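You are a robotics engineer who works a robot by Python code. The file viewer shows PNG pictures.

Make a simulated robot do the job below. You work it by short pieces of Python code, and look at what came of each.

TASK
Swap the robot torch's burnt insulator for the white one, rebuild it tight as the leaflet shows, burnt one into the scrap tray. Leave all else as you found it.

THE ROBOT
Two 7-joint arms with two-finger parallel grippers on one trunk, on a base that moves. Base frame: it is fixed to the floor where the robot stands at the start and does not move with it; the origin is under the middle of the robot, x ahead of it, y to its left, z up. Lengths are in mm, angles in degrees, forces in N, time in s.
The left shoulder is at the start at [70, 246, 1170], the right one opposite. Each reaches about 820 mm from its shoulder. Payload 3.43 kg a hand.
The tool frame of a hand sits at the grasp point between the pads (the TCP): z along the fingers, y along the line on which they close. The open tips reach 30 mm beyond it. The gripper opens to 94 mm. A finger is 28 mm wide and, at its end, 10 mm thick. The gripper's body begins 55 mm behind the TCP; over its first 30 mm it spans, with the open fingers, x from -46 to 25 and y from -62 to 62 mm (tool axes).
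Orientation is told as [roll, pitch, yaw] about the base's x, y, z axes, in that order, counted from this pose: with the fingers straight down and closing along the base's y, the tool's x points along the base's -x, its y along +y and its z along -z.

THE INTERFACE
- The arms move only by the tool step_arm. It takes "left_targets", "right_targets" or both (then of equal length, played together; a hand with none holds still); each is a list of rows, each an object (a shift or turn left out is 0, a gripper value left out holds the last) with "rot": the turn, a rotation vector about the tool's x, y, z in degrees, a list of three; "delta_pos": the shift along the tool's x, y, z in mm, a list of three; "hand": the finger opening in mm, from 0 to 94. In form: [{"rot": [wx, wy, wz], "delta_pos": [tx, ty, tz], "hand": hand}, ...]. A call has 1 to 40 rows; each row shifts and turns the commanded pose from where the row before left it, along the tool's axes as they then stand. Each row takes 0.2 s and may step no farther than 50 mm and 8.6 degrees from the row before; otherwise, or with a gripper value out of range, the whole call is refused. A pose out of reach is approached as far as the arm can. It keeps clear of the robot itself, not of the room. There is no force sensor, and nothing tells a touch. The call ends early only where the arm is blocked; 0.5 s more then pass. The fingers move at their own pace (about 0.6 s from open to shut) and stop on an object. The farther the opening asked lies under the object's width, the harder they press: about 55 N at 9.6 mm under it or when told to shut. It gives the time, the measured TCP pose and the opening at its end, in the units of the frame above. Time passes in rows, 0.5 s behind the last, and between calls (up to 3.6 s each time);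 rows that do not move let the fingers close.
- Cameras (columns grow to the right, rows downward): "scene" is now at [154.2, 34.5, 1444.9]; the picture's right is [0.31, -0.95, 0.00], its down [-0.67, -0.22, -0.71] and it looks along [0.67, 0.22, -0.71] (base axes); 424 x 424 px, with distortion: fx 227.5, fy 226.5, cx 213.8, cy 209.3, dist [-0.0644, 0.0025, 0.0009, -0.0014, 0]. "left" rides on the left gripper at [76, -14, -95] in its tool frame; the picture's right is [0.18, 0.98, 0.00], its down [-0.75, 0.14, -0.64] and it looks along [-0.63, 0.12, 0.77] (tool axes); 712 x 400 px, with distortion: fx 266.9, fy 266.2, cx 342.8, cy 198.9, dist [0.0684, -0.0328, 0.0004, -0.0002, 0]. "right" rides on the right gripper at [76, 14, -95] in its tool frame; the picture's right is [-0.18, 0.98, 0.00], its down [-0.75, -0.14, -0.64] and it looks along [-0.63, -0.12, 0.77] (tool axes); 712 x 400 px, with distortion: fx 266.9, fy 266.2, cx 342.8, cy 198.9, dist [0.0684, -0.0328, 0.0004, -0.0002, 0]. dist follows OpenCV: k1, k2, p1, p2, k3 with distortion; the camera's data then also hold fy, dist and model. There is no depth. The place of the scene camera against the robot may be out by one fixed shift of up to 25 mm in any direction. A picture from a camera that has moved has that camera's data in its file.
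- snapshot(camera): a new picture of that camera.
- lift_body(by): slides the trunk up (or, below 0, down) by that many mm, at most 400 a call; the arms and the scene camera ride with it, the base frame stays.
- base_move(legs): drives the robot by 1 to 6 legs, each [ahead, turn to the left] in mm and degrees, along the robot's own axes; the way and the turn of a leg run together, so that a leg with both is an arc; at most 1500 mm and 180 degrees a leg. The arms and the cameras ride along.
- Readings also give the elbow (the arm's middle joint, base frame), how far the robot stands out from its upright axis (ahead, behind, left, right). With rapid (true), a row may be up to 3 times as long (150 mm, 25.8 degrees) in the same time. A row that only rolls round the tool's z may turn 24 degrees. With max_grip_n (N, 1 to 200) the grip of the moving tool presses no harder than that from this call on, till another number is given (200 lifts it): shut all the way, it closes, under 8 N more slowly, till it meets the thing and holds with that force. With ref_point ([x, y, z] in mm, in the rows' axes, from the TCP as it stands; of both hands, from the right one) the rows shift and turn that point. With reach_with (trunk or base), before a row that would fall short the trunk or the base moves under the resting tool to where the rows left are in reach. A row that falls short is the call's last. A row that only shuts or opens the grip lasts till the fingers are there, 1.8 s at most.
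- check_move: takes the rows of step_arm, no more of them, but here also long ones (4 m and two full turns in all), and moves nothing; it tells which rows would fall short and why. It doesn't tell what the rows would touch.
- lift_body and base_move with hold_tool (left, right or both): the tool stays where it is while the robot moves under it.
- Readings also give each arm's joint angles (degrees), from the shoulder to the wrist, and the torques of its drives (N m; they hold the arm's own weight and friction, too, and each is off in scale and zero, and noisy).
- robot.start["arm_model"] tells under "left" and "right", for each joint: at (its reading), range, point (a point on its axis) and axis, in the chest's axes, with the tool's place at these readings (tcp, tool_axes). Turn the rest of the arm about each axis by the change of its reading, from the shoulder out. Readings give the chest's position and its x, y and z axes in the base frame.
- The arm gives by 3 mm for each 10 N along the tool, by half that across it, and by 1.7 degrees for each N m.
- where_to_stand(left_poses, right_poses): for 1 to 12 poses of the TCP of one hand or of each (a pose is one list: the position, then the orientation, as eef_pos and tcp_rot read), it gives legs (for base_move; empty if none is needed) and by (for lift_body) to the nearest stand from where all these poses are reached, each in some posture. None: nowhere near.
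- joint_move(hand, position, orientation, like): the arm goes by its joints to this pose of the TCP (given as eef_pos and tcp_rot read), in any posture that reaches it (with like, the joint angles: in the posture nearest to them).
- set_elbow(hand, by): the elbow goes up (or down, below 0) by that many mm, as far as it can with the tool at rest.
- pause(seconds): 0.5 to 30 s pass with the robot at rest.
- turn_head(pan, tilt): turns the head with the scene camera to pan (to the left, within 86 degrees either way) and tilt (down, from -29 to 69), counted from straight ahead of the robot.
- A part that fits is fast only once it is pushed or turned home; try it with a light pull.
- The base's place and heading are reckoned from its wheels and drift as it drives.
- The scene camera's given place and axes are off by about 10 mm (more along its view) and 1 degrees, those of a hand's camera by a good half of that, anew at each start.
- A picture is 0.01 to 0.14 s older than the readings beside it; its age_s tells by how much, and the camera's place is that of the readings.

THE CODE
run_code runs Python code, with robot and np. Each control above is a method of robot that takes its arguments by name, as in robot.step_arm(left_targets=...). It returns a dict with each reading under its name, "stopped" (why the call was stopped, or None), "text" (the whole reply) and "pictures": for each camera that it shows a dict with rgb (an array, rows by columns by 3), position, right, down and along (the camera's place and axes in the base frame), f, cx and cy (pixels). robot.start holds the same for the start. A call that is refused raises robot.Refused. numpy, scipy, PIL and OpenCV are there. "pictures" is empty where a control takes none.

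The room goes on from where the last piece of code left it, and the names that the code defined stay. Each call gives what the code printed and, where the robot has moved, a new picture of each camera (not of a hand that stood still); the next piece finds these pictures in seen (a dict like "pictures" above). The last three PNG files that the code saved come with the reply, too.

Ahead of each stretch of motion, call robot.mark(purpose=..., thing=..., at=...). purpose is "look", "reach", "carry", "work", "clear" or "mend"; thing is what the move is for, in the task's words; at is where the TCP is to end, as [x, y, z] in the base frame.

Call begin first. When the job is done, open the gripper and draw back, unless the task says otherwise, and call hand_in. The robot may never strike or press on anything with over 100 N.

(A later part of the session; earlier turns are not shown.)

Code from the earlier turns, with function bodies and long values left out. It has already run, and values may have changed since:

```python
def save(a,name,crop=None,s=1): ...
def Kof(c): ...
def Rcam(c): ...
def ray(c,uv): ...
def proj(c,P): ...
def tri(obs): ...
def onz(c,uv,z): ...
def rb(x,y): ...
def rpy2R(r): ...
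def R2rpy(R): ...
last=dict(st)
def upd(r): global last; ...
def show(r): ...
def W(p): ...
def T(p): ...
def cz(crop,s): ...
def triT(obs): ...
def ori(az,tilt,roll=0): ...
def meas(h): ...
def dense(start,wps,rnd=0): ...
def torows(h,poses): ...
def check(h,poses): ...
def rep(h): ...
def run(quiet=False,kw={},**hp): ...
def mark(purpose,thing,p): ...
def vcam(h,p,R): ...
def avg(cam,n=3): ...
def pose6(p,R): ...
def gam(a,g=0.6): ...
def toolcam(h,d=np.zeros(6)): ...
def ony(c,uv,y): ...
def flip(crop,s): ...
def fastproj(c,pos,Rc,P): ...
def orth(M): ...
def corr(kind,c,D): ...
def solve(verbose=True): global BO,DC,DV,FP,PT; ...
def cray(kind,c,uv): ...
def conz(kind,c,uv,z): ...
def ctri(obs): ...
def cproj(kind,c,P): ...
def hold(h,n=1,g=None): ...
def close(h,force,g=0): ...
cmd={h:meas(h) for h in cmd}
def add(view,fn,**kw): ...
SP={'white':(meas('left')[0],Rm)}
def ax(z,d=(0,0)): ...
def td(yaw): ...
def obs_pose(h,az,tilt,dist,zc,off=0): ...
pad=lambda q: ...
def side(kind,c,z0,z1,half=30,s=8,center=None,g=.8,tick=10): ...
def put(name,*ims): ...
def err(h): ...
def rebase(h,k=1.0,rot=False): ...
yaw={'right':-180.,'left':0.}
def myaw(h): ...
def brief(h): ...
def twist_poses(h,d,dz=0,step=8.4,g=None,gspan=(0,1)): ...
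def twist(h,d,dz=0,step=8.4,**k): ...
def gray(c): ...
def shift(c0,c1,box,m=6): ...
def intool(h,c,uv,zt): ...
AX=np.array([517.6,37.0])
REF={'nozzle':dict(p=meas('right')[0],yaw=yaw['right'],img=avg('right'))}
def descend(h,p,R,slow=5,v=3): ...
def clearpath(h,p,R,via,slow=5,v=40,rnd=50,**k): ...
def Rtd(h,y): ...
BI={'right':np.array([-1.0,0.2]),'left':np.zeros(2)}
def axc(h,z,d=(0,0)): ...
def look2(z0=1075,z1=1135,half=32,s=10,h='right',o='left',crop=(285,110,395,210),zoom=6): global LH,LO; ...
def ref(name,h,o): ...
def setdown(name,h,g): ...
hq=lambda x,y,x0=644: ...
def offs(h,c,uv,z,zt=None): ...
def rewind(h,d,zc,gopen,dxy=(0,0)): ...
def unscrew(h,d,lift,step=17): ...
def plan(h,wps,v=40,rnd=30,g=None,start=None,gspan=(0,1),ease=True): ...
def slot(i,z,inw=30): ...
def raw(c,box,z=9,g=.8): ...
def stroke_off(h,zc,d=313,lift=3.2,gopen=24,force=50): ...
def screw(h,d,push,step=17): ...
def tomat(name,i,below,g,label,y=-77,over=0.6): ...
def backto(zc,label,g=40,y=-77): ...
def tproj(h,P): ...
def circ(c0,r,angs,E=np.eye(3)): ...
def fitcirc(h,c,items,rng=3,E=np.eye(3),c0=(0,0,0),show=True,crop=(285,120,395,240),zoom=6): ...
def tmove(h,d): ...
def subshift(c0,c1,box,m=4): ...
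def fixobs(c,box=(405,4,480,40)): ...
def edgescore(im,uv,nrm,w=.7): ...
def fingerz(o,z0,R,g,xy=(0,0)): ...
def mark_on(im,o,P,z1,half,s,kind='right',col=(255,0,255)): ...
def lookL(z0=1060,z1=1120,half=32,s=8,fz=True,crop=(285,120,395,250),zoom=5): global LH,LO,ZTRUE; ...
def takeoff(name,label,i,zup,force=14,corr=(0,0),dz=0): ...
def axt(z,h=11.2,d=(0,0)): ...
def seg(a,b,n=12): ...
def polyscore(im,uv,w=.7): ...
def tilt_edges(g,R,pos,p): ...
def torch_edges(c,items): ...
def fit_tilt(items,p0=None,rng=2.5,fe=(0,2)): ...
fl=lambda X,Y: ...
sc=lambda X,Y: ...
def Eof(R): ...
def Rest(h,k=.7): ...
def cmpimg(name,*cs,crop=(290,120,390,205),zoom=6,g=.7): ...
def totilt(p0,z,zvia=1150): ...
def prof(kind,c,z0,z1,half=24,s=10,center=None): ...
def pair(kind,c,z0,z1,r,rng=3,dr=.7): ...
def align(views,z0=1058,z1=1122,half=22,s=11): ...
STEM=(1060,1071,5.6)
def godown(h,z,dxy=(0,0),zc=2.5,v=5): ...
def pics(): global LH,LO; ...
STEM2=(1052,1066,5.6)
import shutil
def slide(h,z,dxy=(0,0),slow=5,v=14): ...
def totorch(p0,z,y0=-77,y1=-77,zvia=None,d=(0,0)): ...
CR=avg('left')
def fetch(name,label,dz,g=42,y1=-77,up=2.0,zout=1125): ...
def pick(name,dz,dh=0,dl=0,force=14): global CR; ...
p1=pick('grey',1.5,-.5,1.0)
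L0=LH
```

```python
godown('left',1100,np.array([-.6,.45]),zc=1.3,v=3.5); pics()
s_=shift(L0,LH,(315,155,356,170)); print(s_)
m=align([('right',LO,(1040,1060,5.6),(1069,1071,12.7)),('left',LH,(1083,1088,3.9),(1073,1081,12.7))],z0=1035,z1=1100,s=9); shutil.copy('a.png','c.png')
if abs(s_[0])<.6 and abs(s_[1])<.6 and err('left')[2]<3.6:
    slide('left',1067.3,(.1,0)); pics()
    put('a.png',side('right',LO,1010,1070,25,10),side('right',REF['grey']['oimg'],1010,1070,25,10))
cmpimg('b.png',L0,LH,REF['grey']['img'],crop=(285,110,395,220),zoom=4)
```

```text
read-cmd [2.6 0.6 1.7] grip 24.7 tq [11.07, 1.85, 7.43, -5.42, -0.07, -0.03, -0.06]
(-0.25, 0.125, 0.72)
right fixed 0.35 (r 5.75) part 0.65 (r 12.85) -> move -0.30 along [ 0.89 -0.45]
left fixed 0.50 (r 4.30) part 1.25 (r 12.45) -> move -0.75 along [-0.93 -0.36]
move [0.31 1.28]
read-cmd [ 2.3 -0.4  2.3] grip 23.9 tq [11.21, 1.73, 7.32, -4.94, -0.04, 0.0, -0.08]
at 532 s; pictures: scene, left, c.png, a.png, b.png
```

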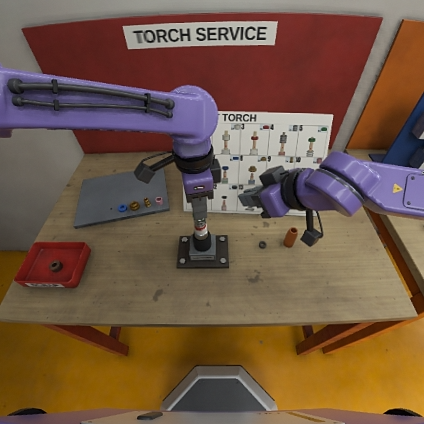

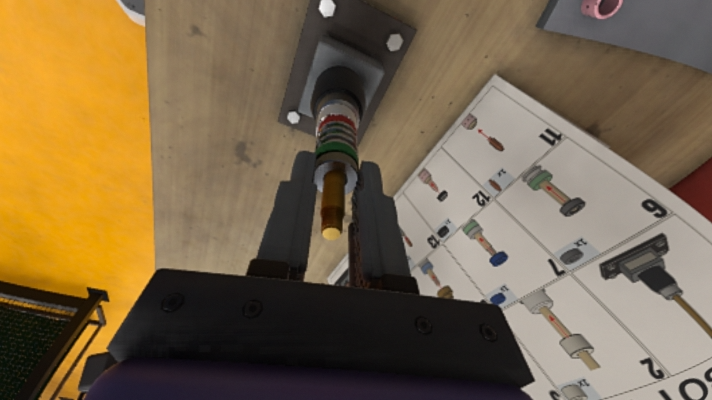

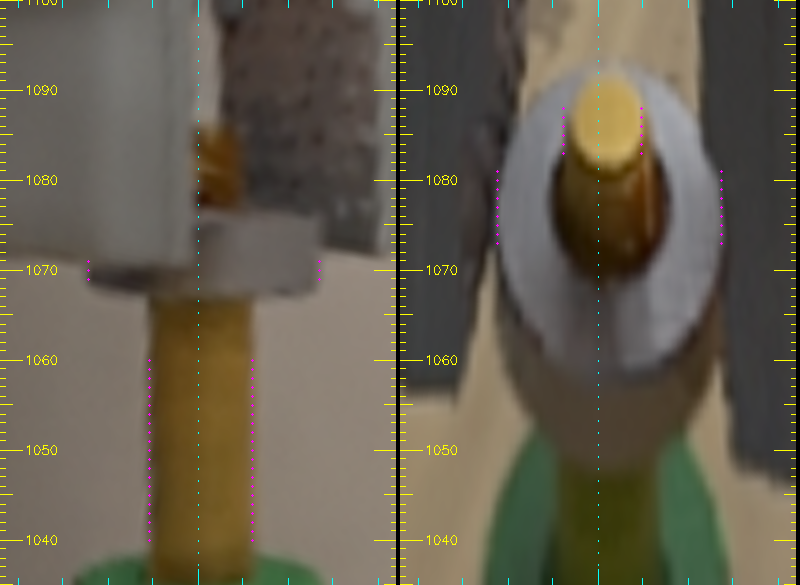

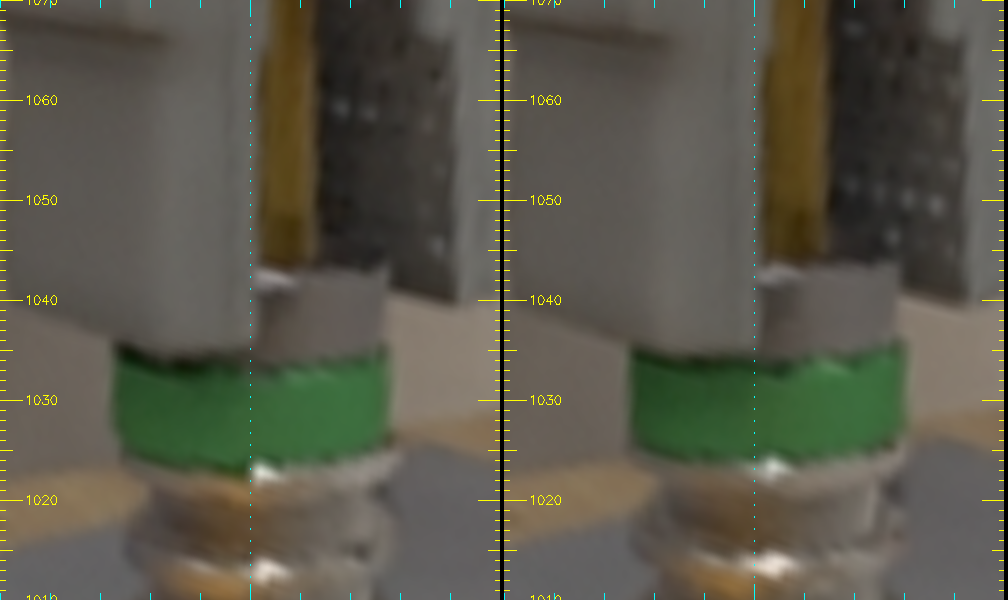

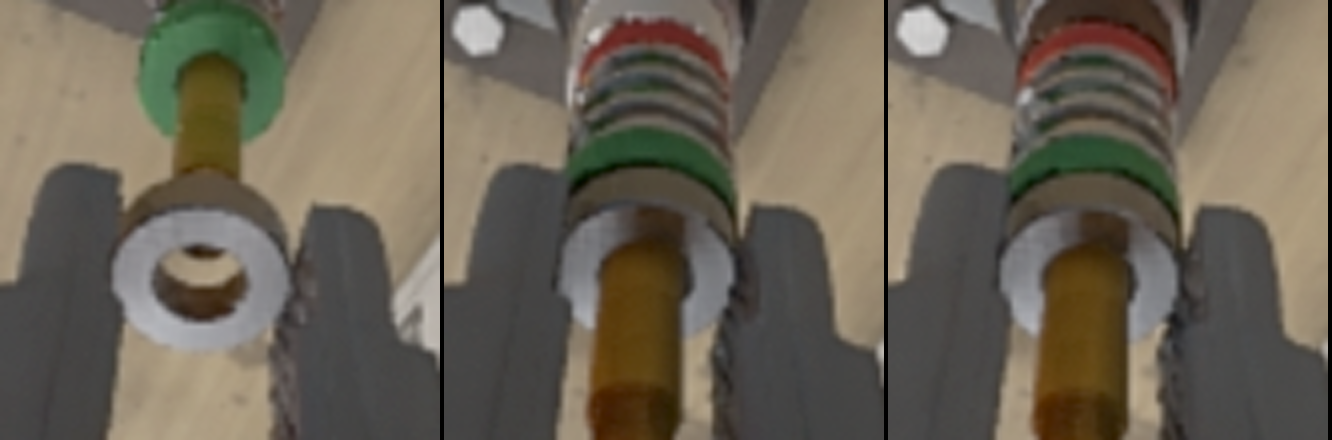

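```python
print(cmd['left'][0][:2]-AX)
fetch('blue','blue ring',0.4,g=42,up=1.5)
```

```text
[-0.6 -1.8]
left t 536.2 pos [669.448 302.438 908.7  ] err [ 4.45 -0.52  1.  ] roterr [0.3   0.002 0.7  ] grip 41.5 q [108.4, 31.3, 41.1, 65.4, -35.1, -75.5, -37.3] tq [14.78, -2.16, 8.41, -4.44, -0.03, 0.0, -0.11]
[670.402 300.841 903.9  ] [664.998 302.958 906.2  ]
at 536 s; pictures: scene, left, a.png, c.png
```

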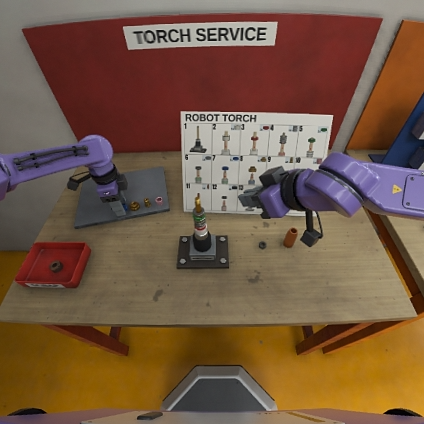

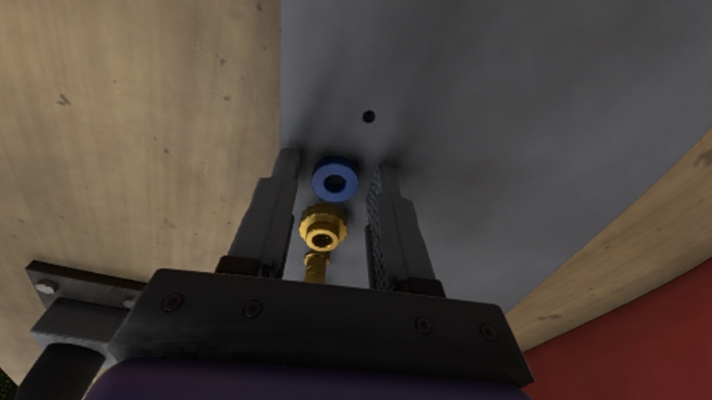

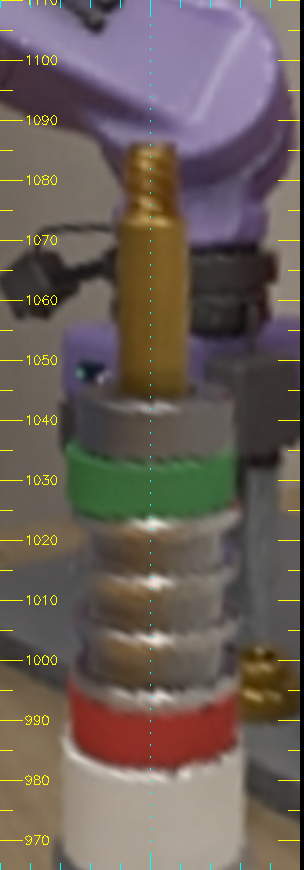

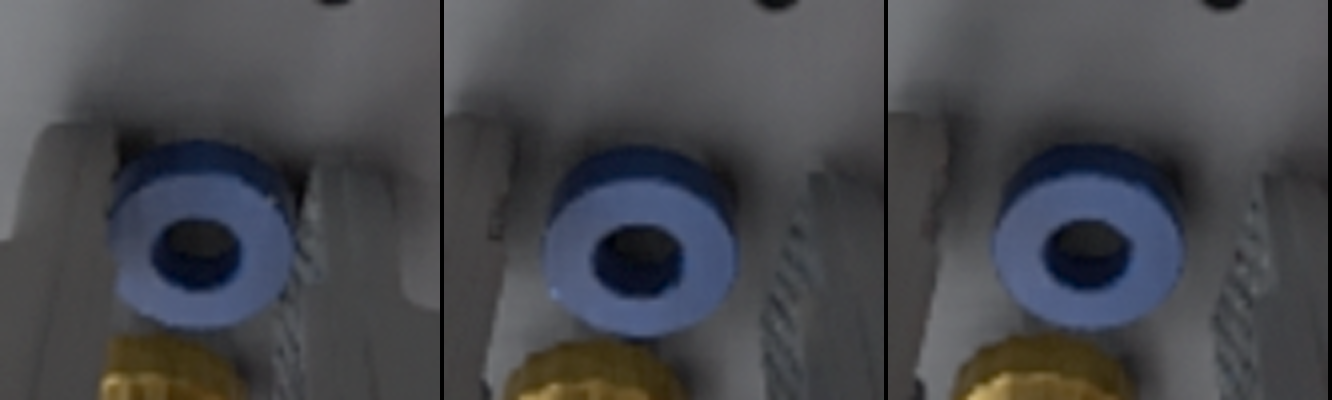

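```python
p1=pick('blue',1.5,1.6,0)
mark('carry','blue ring',ax(1076))
if 25<last['left_grip_width']<28:
    run(left=totorch(p1,1122.5)); pics()
    m=align([('right',LO,STEM,(1091.5,1093,13.75)),('left',LH,(1052,1062,5.6),(1094,1102,13.6))],z0=1035,z1=1125,s=9)
    cmpimg('b.png',REF['blue']['up'],CR,LH,crop=(285,110,395,220),zoom=4); print(REF['blue']['upcmd'])
```

```text
l yaw -77.7 (lag -0.70) z 907.0 (dz 0.8) xy-AX [151.79 263.51] grip 26.2 J7 -37 tq7 -0.04 tq1 14.6
left t 541.1 pos [ 520.305   35.972 1124.1  ] err [3.505 0.072 1.6  ] roterr [0.299 0.102 0.7  ] grip 26.2 q [142.1, 12.9, 51.4, 92.3, -11.9, -88.1, 1.5] tq [10.96, 2.31, 7.23, -5.48, -0.05, -0.02, -0.07]
right fixed 0.30 (r 5.80) part 2.35 (r 13.55) -> move -2.05 along [ 0.89 -0.45]
left fixed 0.50 (r 5.80) part -1.90 (r 13.00) -> move 2.40 along [-0.95 -0.32]
move [-2.44 -0.28]
[ 517.764   37.315 1130.   ]
at 541 s; pictures: scene, left, a.png, b.png
```

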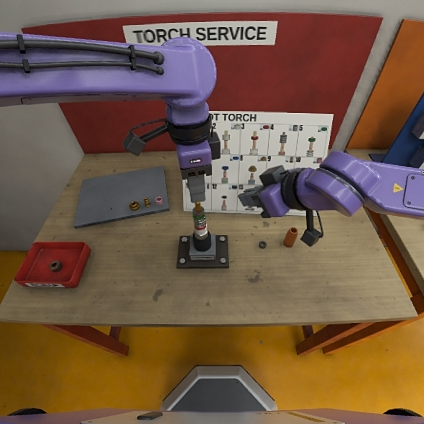

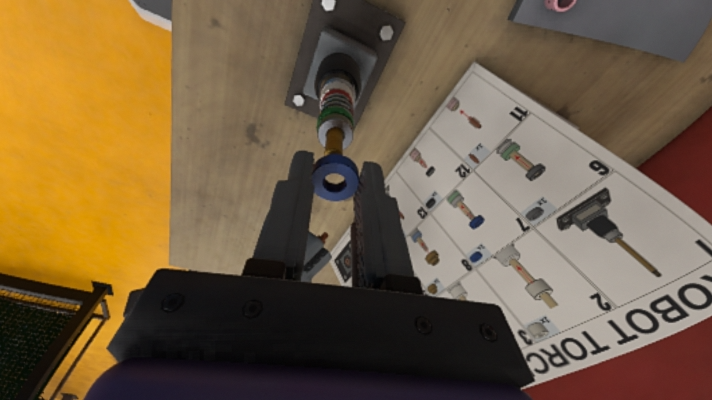

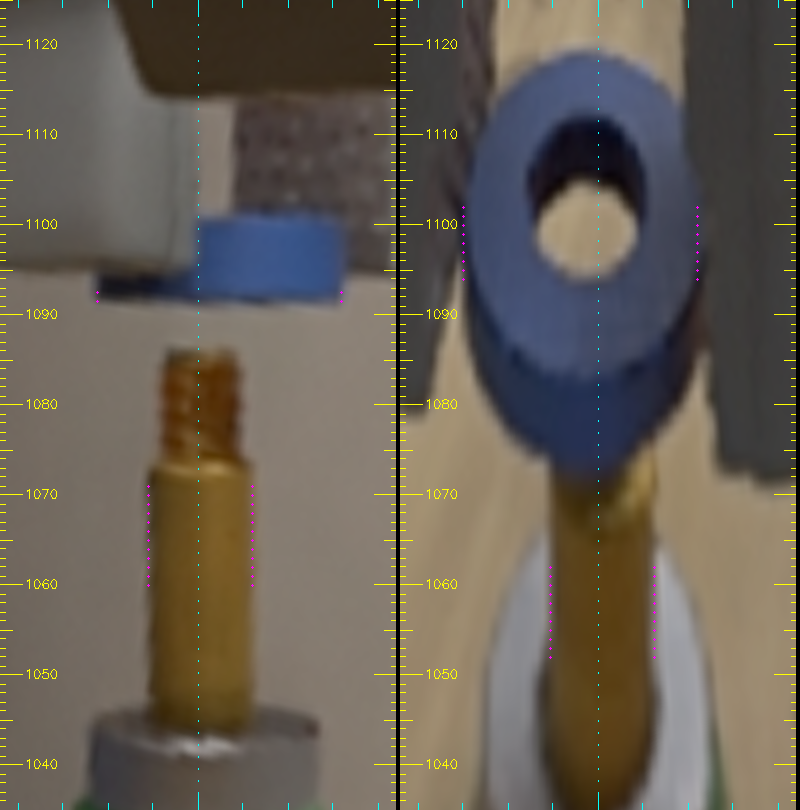

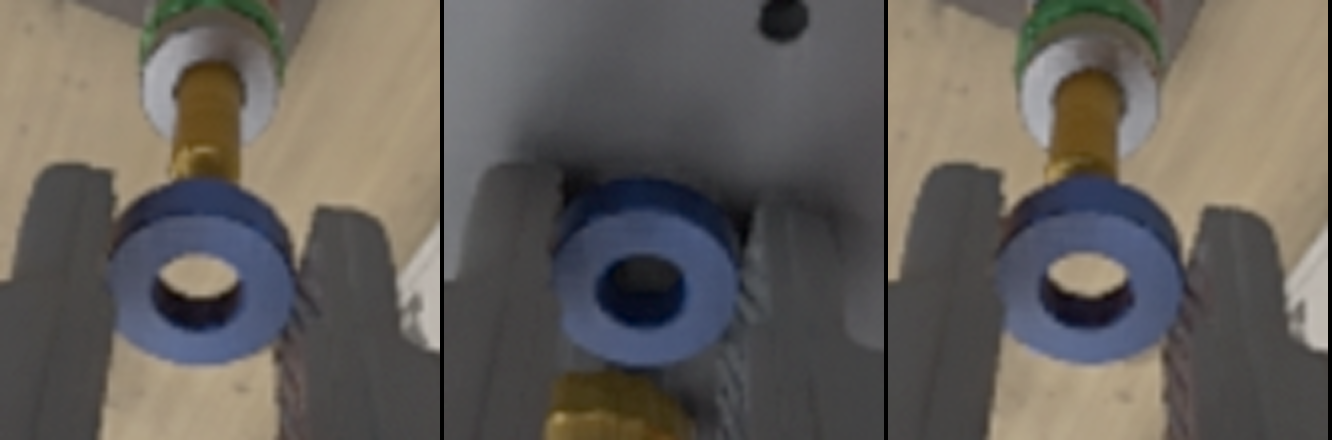

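```python
L0=LH
godown('left',1107.7,np.array([-2.3,.55]),zc=2.0); pics()
m=align([('right',LO,STEM2,(1077.5,1079,13.75)),('left',LH,(1084,1089,3.9),(1083,1090,6.3))],z0=1045,z1=1110,s=11)
```

```text
read-cmd [1.9 1.  2.2] grip 26.2 tq [10.99, 1.76, 7.23, -5.11, 0.04, -0.01, -0.1]
right fixed 0.20 (r 5.80) part -1.10 (r 13.90) -> move 1.30 along [ 0.89 -0.45]
left fixed 0.80 (r 3.90) part 2.80 (r 5.80) -> move -2.00 along [-0.93 -0.36]
move [1.85 0.77]
at 542 s; pictures: scene, left, a.png
```

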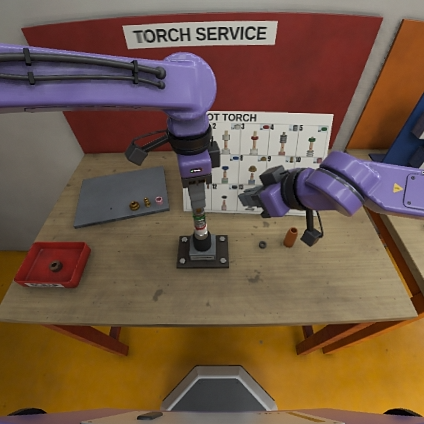

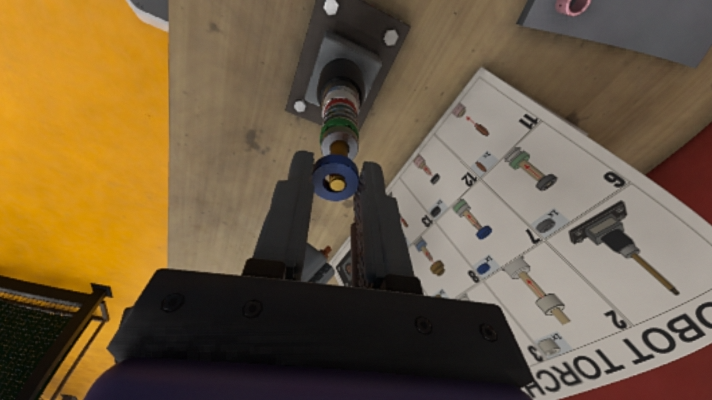

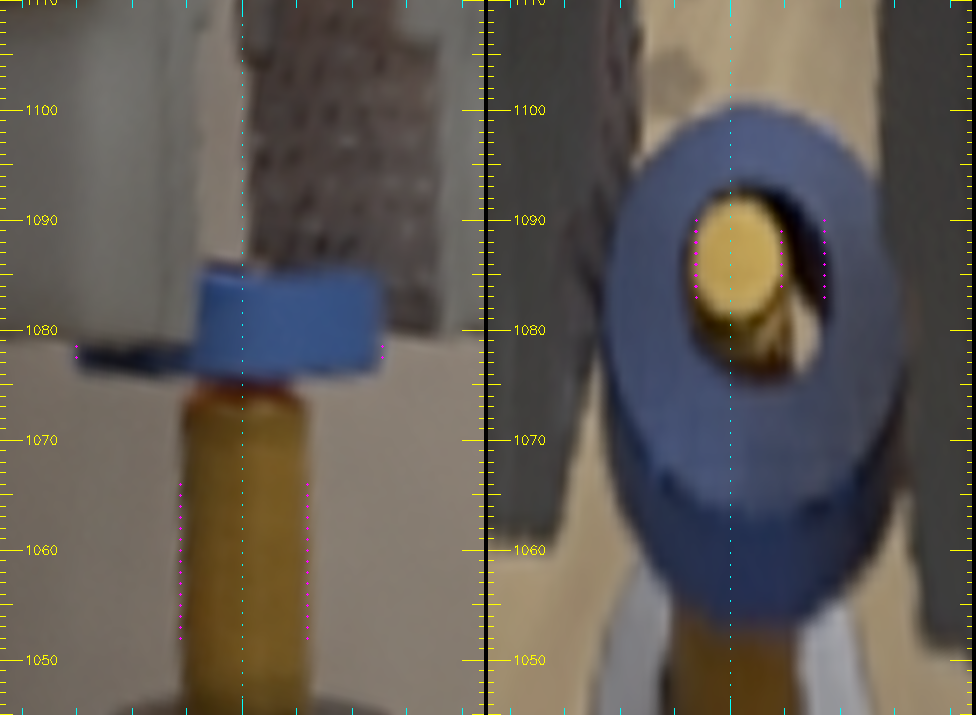

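```python
godown('left',1100.5,np.array([1.35,-.15]),zc=.6,v=3.3); pics()
s_=shift(L0,LH,(315,155,356,170)); print(s_)
m=align([('right',LO,(1050,1062,5.6),(1070,1071.5,13.75)),('left',LH,(1084,1089,3.9),(1073,1081,13.6))],z0=1035,z1=1100,s=9)
cmpimg('b.png',L0,LH,crop=(305,145,365,205),zoom=9)
```

```text
read-cmd [1.4 0.2 2.9] grip 26.1 tq [10.88, 1.5, 7.34, -5.37, -0.02, 0.03, -0.08]
(0.125, 0.25, 0.95)
right fixed 0.30 (r 5.70) part 0.05 (r 13.55) -> move 0.25 along [ 0.89 -0.45]
left fixed 0.90 (r 4.40) part 0.50 (r 13.20) -> move 0.40 along [-0.94 -0.35]
move [-0.13 -0.8 ]
at 543 s; pictures: scene, left, a.png, b.png
```

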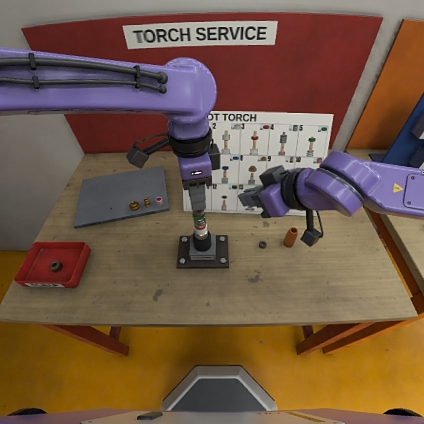

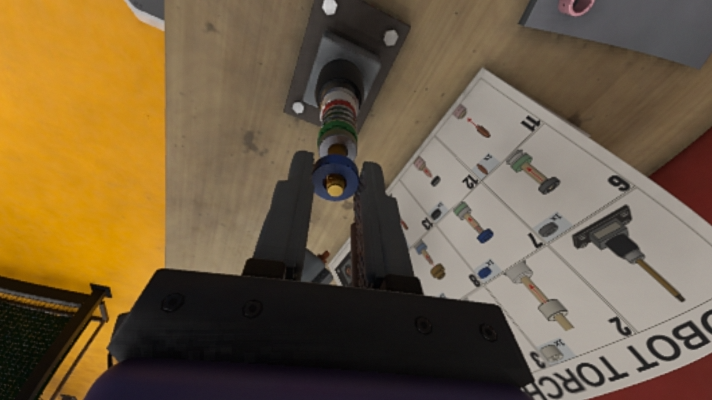

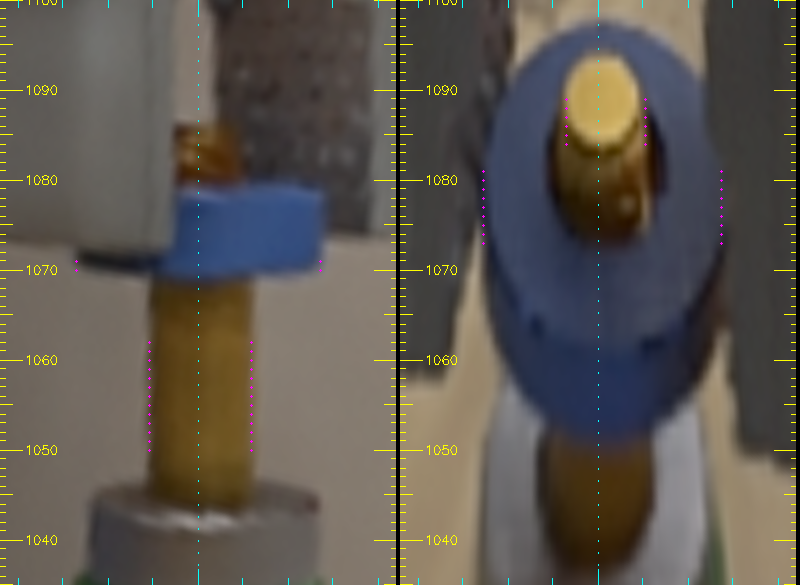

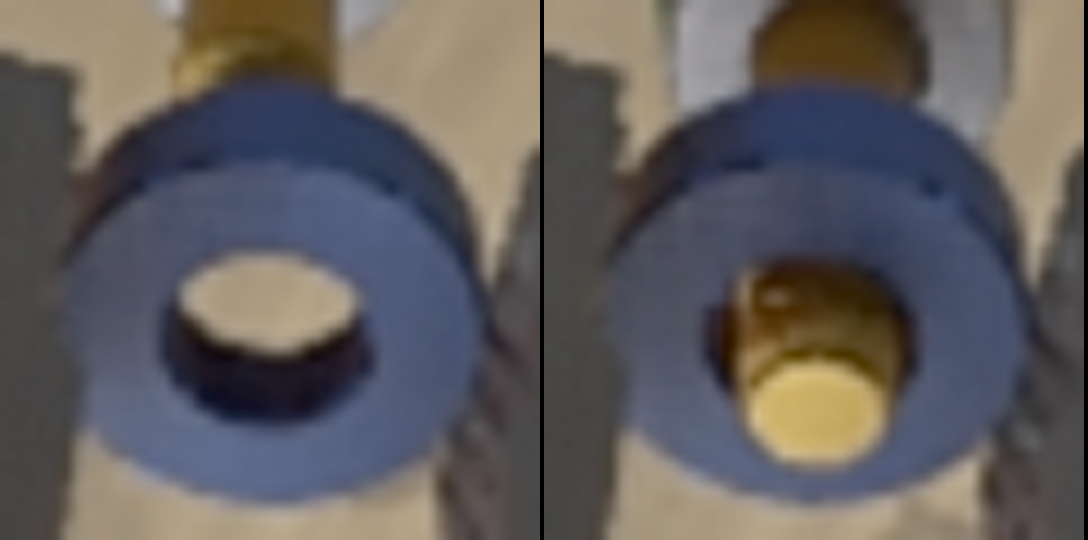

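```python
slide('left',1075.0,(0,-.3)); pics()
put('a.png',side('right',LO,1015,1075,25,10),side('right',fixobs(REF['blue']['oimg']),1015,1075,25,10)); cmpimg('b.png',L0,LH,REF['blue']['img'],crop=(285,110,395,220),zoom=4)
print(cmd['left'][0][:2]-AX)
for k in ('nut','nut_free','holder0','holder','holder_free','pink'):
    print(k,REF[k]['cmd'].round(1),REF[k]['p'].round(1),REF[k]['yaw'],REF[k]['g'],REF[k].get('upcmd'))
cmpimg('c.png',REF['nut']['img'],REF['nut']['up'],SP['nut']['img'],crop=(285,110,395,220),zoom=4)
```

```text
read-cmd [ 1.2 -0.4  2.6] grip 26.1 tq [10.9, 1.65, 7.36, -5.52, -0.01, -0.1, -0.1]
[-1.75 -1.  ]
nut [ 517.    36.2 1091.3] [ 517.8   34.9 1092.2] -282 28.8 [ 517.    36.2 1130. ]
nut_free [ 517.    36.2 1095.1] [ 518.9   36.  1096. ] 112 28.8 None
holder0 [ 517.    37.1 1113.2] [ 518.3   36.5 1114.3] -251.8 14.3 None
holder [ 517.    37.1 1118. ] [ 517.8   37.  1119.1] -270.8 14.1 [ 517.    37.1 1140. ]
holder_free [ 517.    37.1 1122.2] [ 518.3   35.9 1122.9] -76.80000000000001 14.1 None
pink [ 515.8   37.5 1114. ] [ 517.4   35.1 1112.7] -77 19.6 [ 515.8   37.5 1150. ]
at 545 s; pictures: scene, left, a.png, b.png, c.png
```

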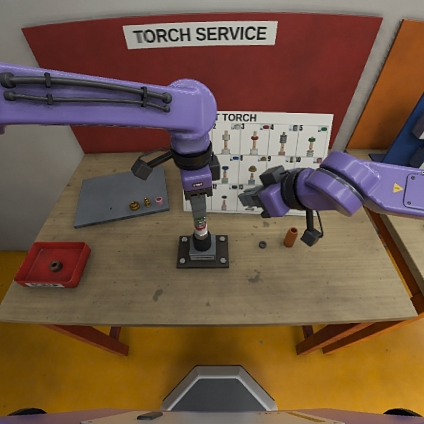

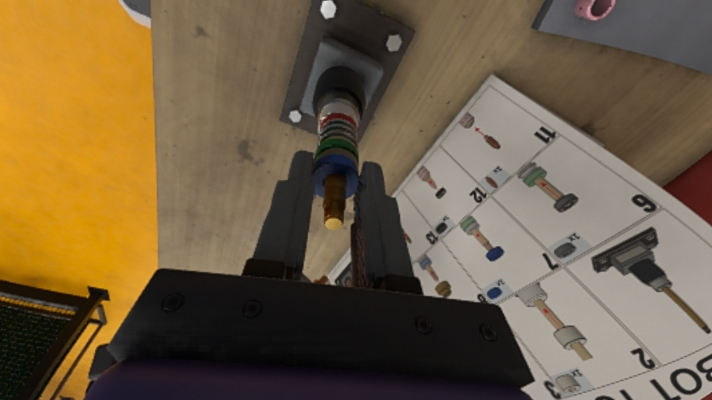

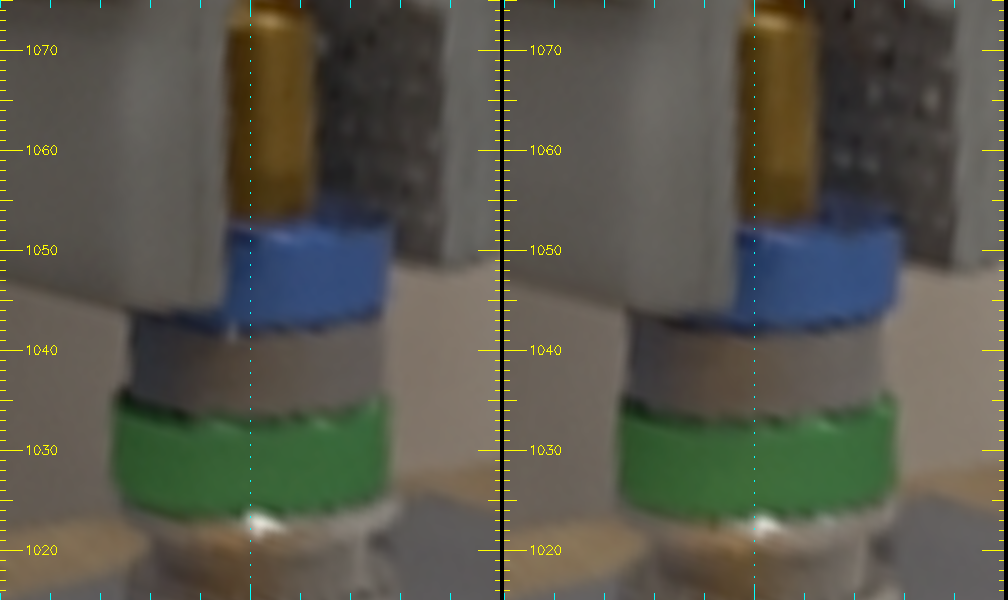

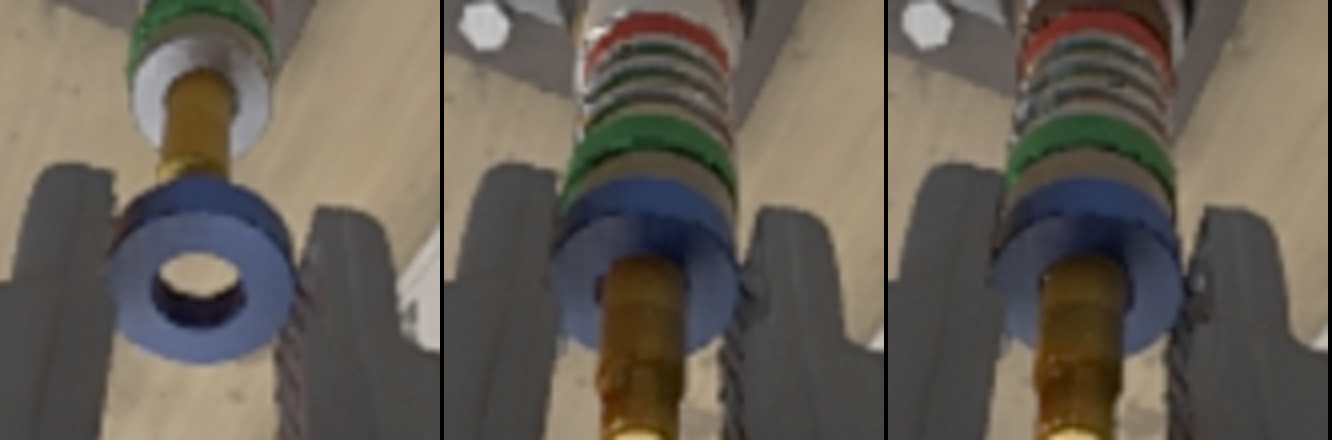

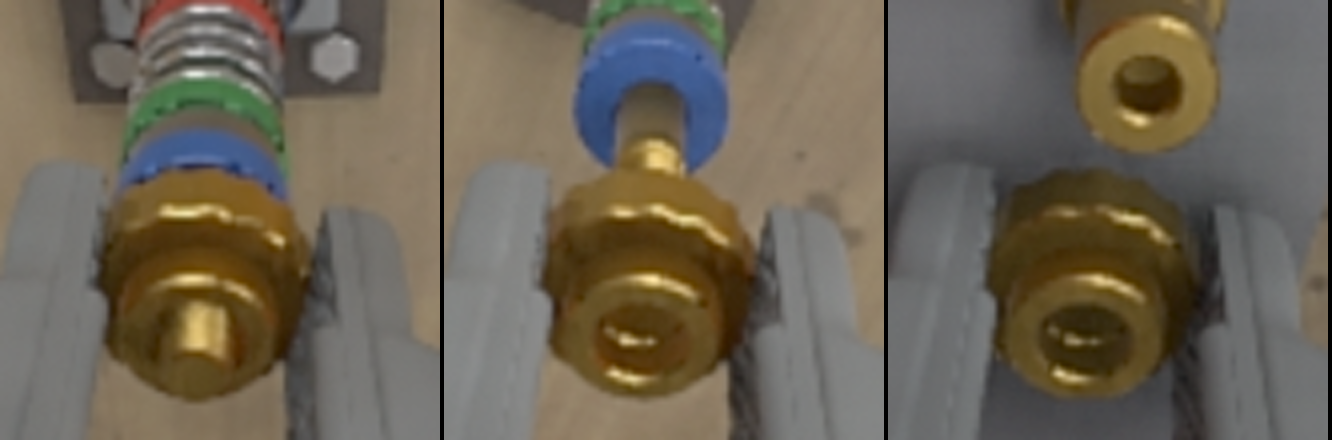

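```python
fetch('nut','knurled brass nut',0,g=44,y1=103,up=1.5,zout=1130)
```

```text
left t 552.4 pos [677.358 263.599 907.9  ] err [ 3.32  -0.399  0.8  ] roterr [-0.201  0.099  0.8  ] grip 43.8 q [116.5, 0.3, -2.8, 62.8, 20.1, -63.3, 116.2] tq [15.45, -0.77, -0.19, -6.75, 0.0, -0.01, -0.08]
[677.413 260.645 905.7  ] [674.038 263.998 905.6  ]
at 552 s; pictures: scene, left, a.png, c.png
```

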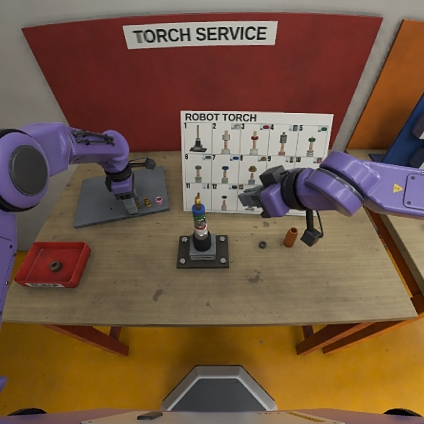

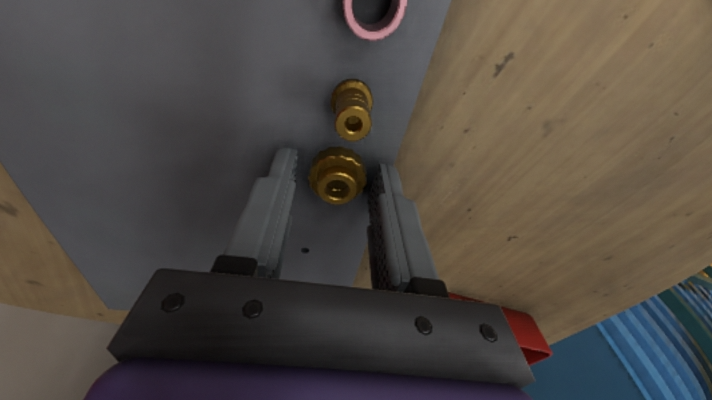

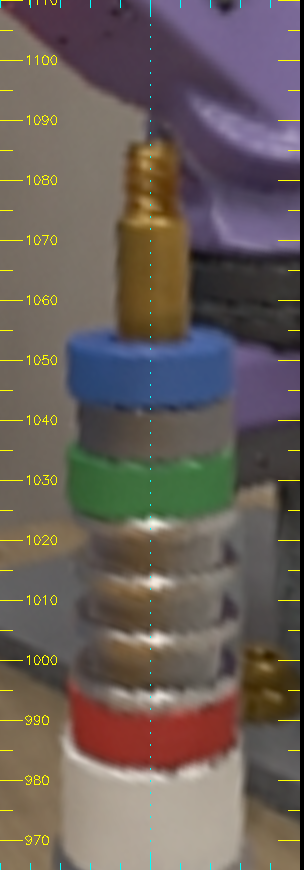

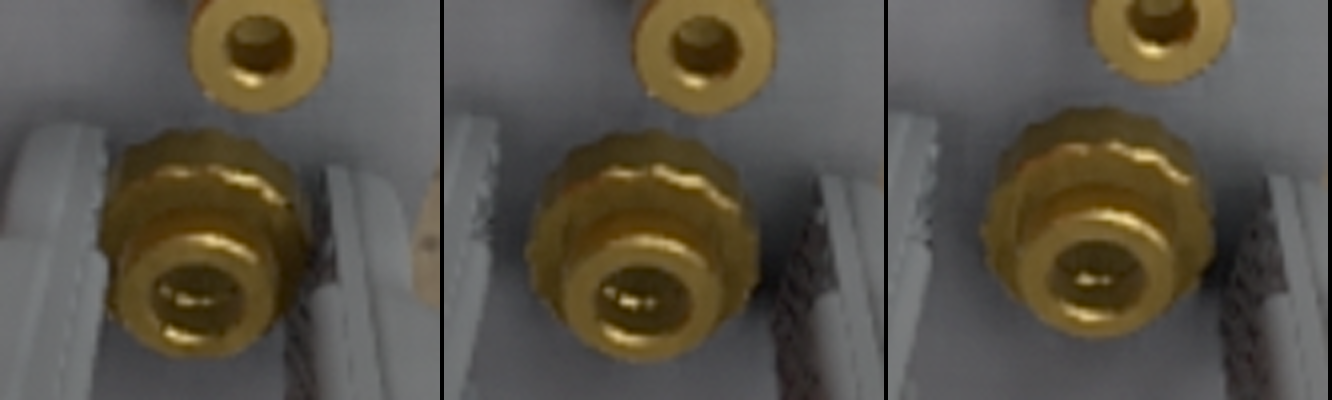

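```python
p1=pick('nut',1.5,-2.4,.9,force=40)
mark('carry','knurled brass nut',ax(1091))
BI['left']=np.array([-.8,-1.0])
if 27.5<last['left_grip_width']<32:
    ps=totorch(p1,1122.5,103,110)
    t=robot.check_move(left_targets=torows('left',ps))['text']; print(t[:300])
    if 'every row' in t:
        run(left=ps); yaw['left']=110; pics()
        m=align([('right',LO,STEM,(1091.5,1093,15.8)),('left',LH,(1058,1064,5.6),(1106,1113,10))],z0=1035,z1=1130,s=9)
        cmpimg('b.png',REF['nut']['up'],CR,LH,crop=(285,110,395,220),zoom=4)
```

```text
l yaw 102.5 (lag -0.50) z 906.3 (dz 0.7) xy-AX [158.99 224.53] grip 28.9 J7 117 tq7 -0.04 tq1 15.3
every row is in reach
left t 557.2 pos [ 517.149   36.98  1124.3  ] err [0.349 0.98  1.8  ] roterr [-0.1 -0.   0.5] grip 28.9 q [161.5, -11.8, 24.4, 93.1, 24.7, -77.2, 157.1] tq [9.88, 5.0, -0.49, -6.94, 0.04, 0.01, -0.09]
right fixed 0.20 (r 5.80) part -1.45 (r 16.15) -> move 1.65 along [ 0.89 -0.45]
left fixed -0.10 (r 6.30) part 2.75 (r 9.45) -> move -2.85 along [0.89 0.46]
move [-0.65 -4.93]
at 557 s; pictures: scene, left, a.png, b.png
```

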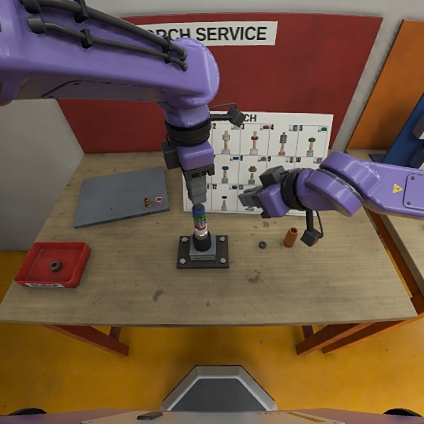

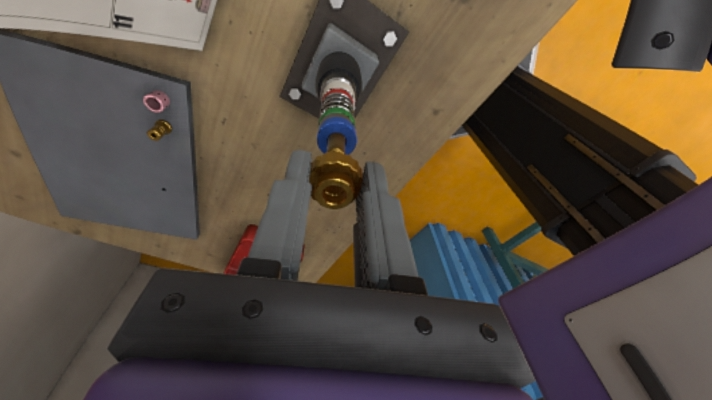

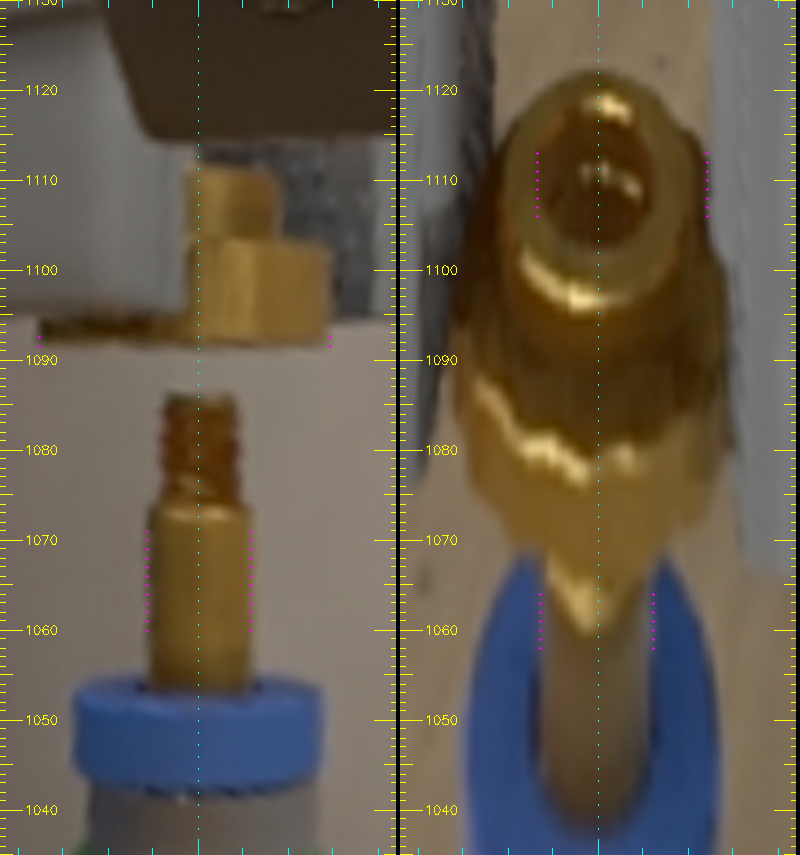

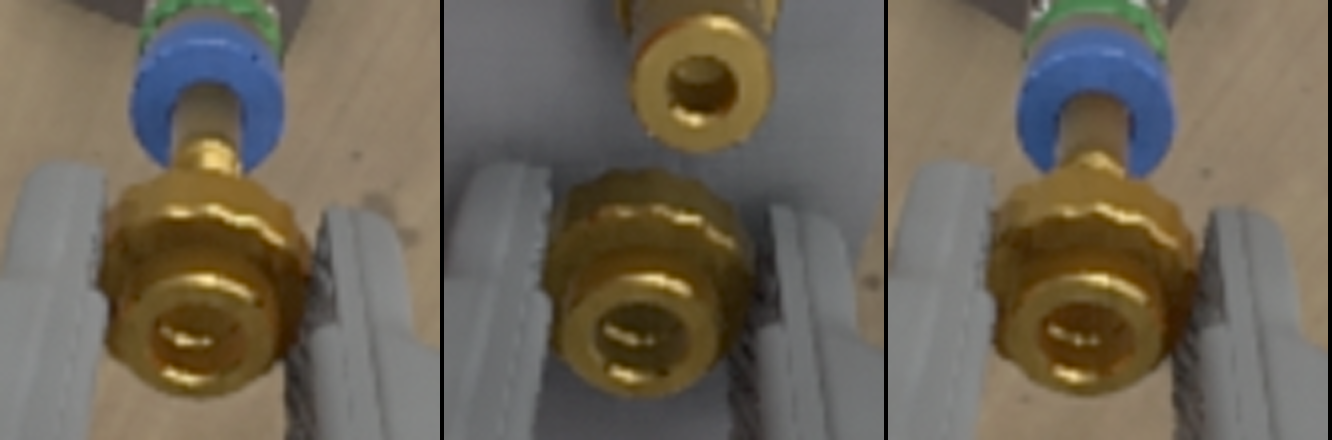

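```python
L0=LH
godown('left',1107.6,np.array([.8,-1.55]),zc=2.0); pics()
m=align([('right',LO,STEM2,(1077.5,1079,15.9)),('left',LH,(1046,1053,5.6),(1091,1098,6.5))],z0=1035,z1=1115,s=11)
```

```text
read-cmd [1.7 2.6 2.3] grip 28.9 tq [9.73, 5.53, -0.8, -7.05, -0.01, -0.01, -0.09]
right fixed 0.25 (r 5.75) part 0.65 (r 15.95) -> move -0.40 along [ 0.89 -0.45]
left fixed -0.10 (r 6.30) part -0.05 (r 5.85) -> move -0.05 along [0.88 0.47]
move [-0.26  0.38]
at 559 s; pictures: scene, left, a.png
```

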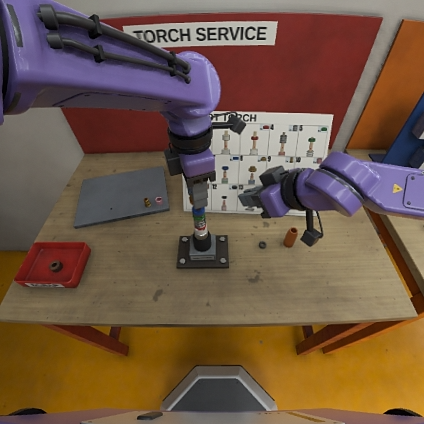

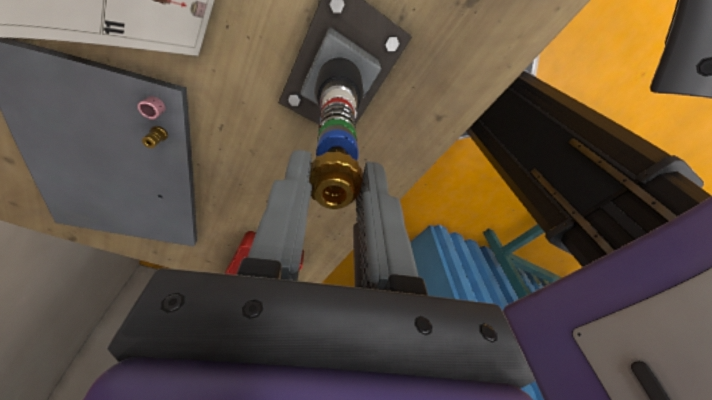

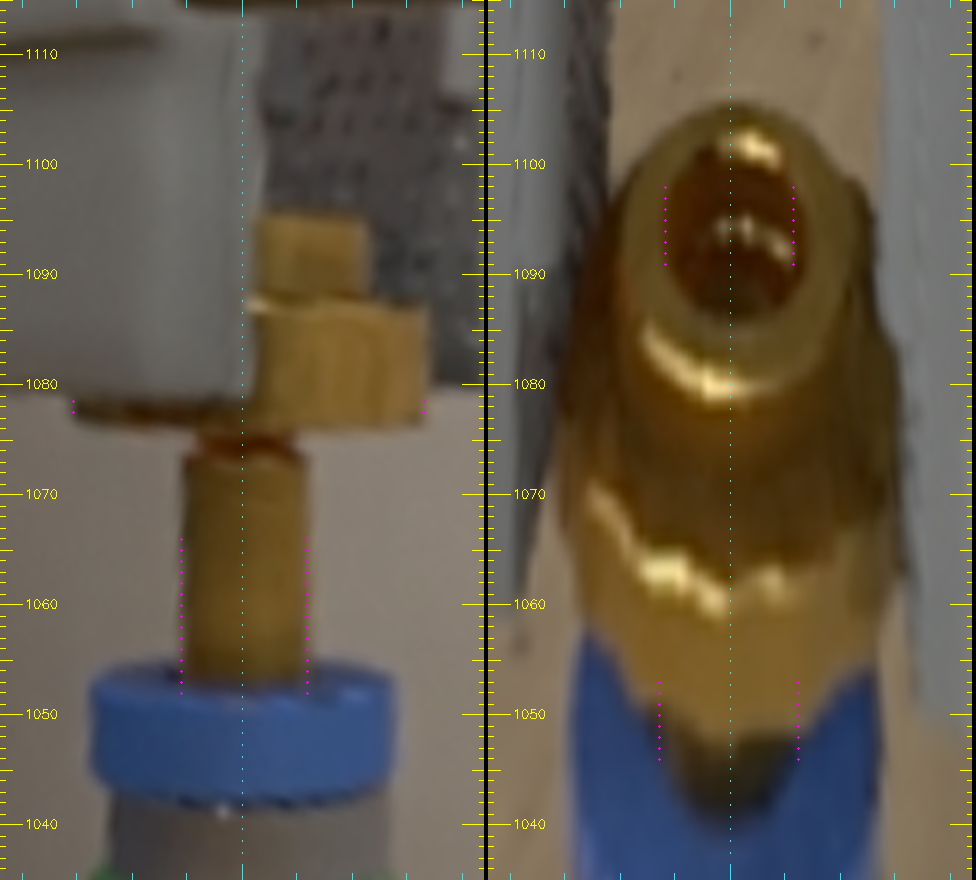

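```python
godown('left',1100.3,np.array([-.5,-.1]),zc=.8,v=3.3); pics()
s_=shift(L0,LH,(318,175,354,208)); print(s_)
m=align([('right',LO,(1056,1064,5.6),(1070,1071.5,15.9))],z0=1035,z1=1105,s=11)
cmpimg('b.png',L0,LH,crop=(300,145,370,215),zoom=8)
```

```text
read-cmd [2.2 1.2 1.6] grip 28.9 tq [9.7, 4.93, -0.62, -7.27, -0.04, 0.15, -0.11]
(0.0, 0.0, 0.94)
right fixed 0.25 (r 5.75) part 0.60 (r 16.00) -> move -0.35 along [ 0.89 -0.45]
at 560 s; pictures: scene, left, a.png, b.png
```

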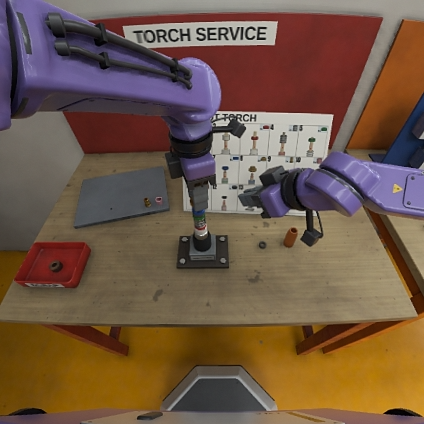

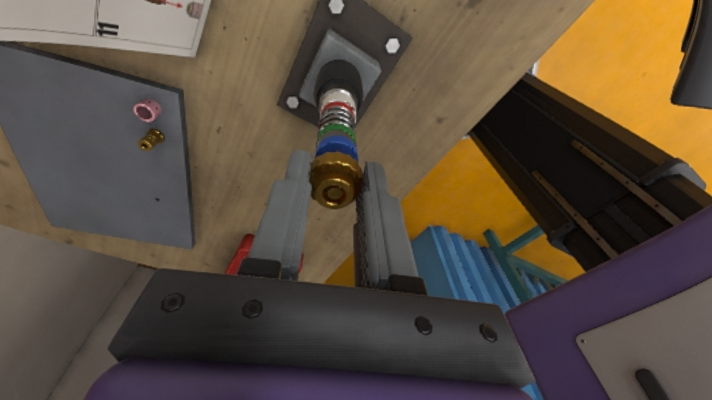

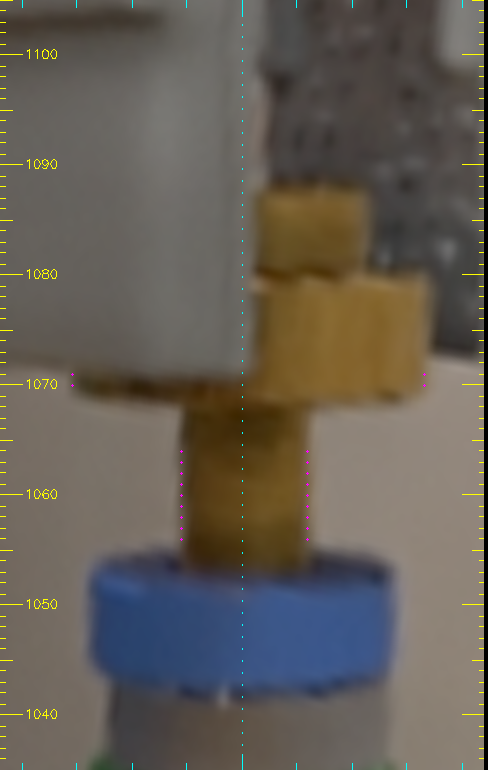

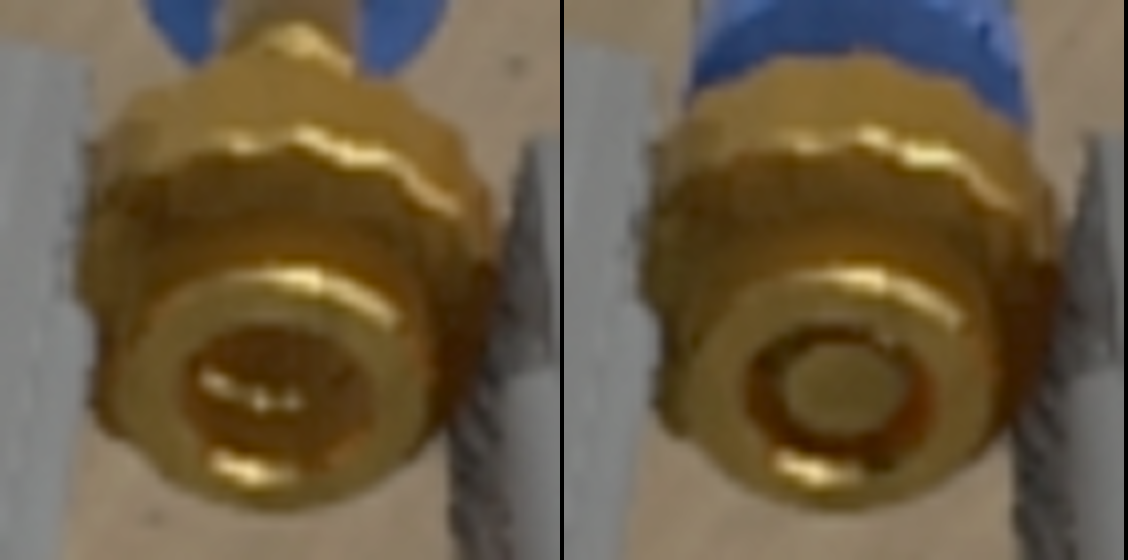

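```python
mark('work','knurled brass nut',ax(1085))
godown('left',1090.2,np.array([-.3,.1]),zc=3,v=3.6); pics(); a0=side('right',LO,1035,1095,24,10); brief('left')
BI['left']=cmd['left'][0][:2]-AX; print(BI['left'])
def nutz(o,z0=1052,z1=1066):
    "heights of level edges at the nut's right rim"
    im=side('right',o,1045,1095,24,10).astype(float)
    return im
put('a.png',a0)
cmpimg('b.png',L0,LH,crop=(300,145,370,225),zoom=7)
```

```text
read-cmd [1.6 1.9 4.1] grip 28.9 tq [8.9, 4.01, 0.1, -5.88, 0.16, -0.25, -0.06]
l yaw 109.5 (lag -0.50) z 1094.3 (dz 4.1) xy-AX [ 0.8  -0.66] grip 28.9 J7 155 tq7 -0.06 tq1 8.9
[-0.8  -2.55]
at 561 s; pictures: scene, left, a.png, b.png
```

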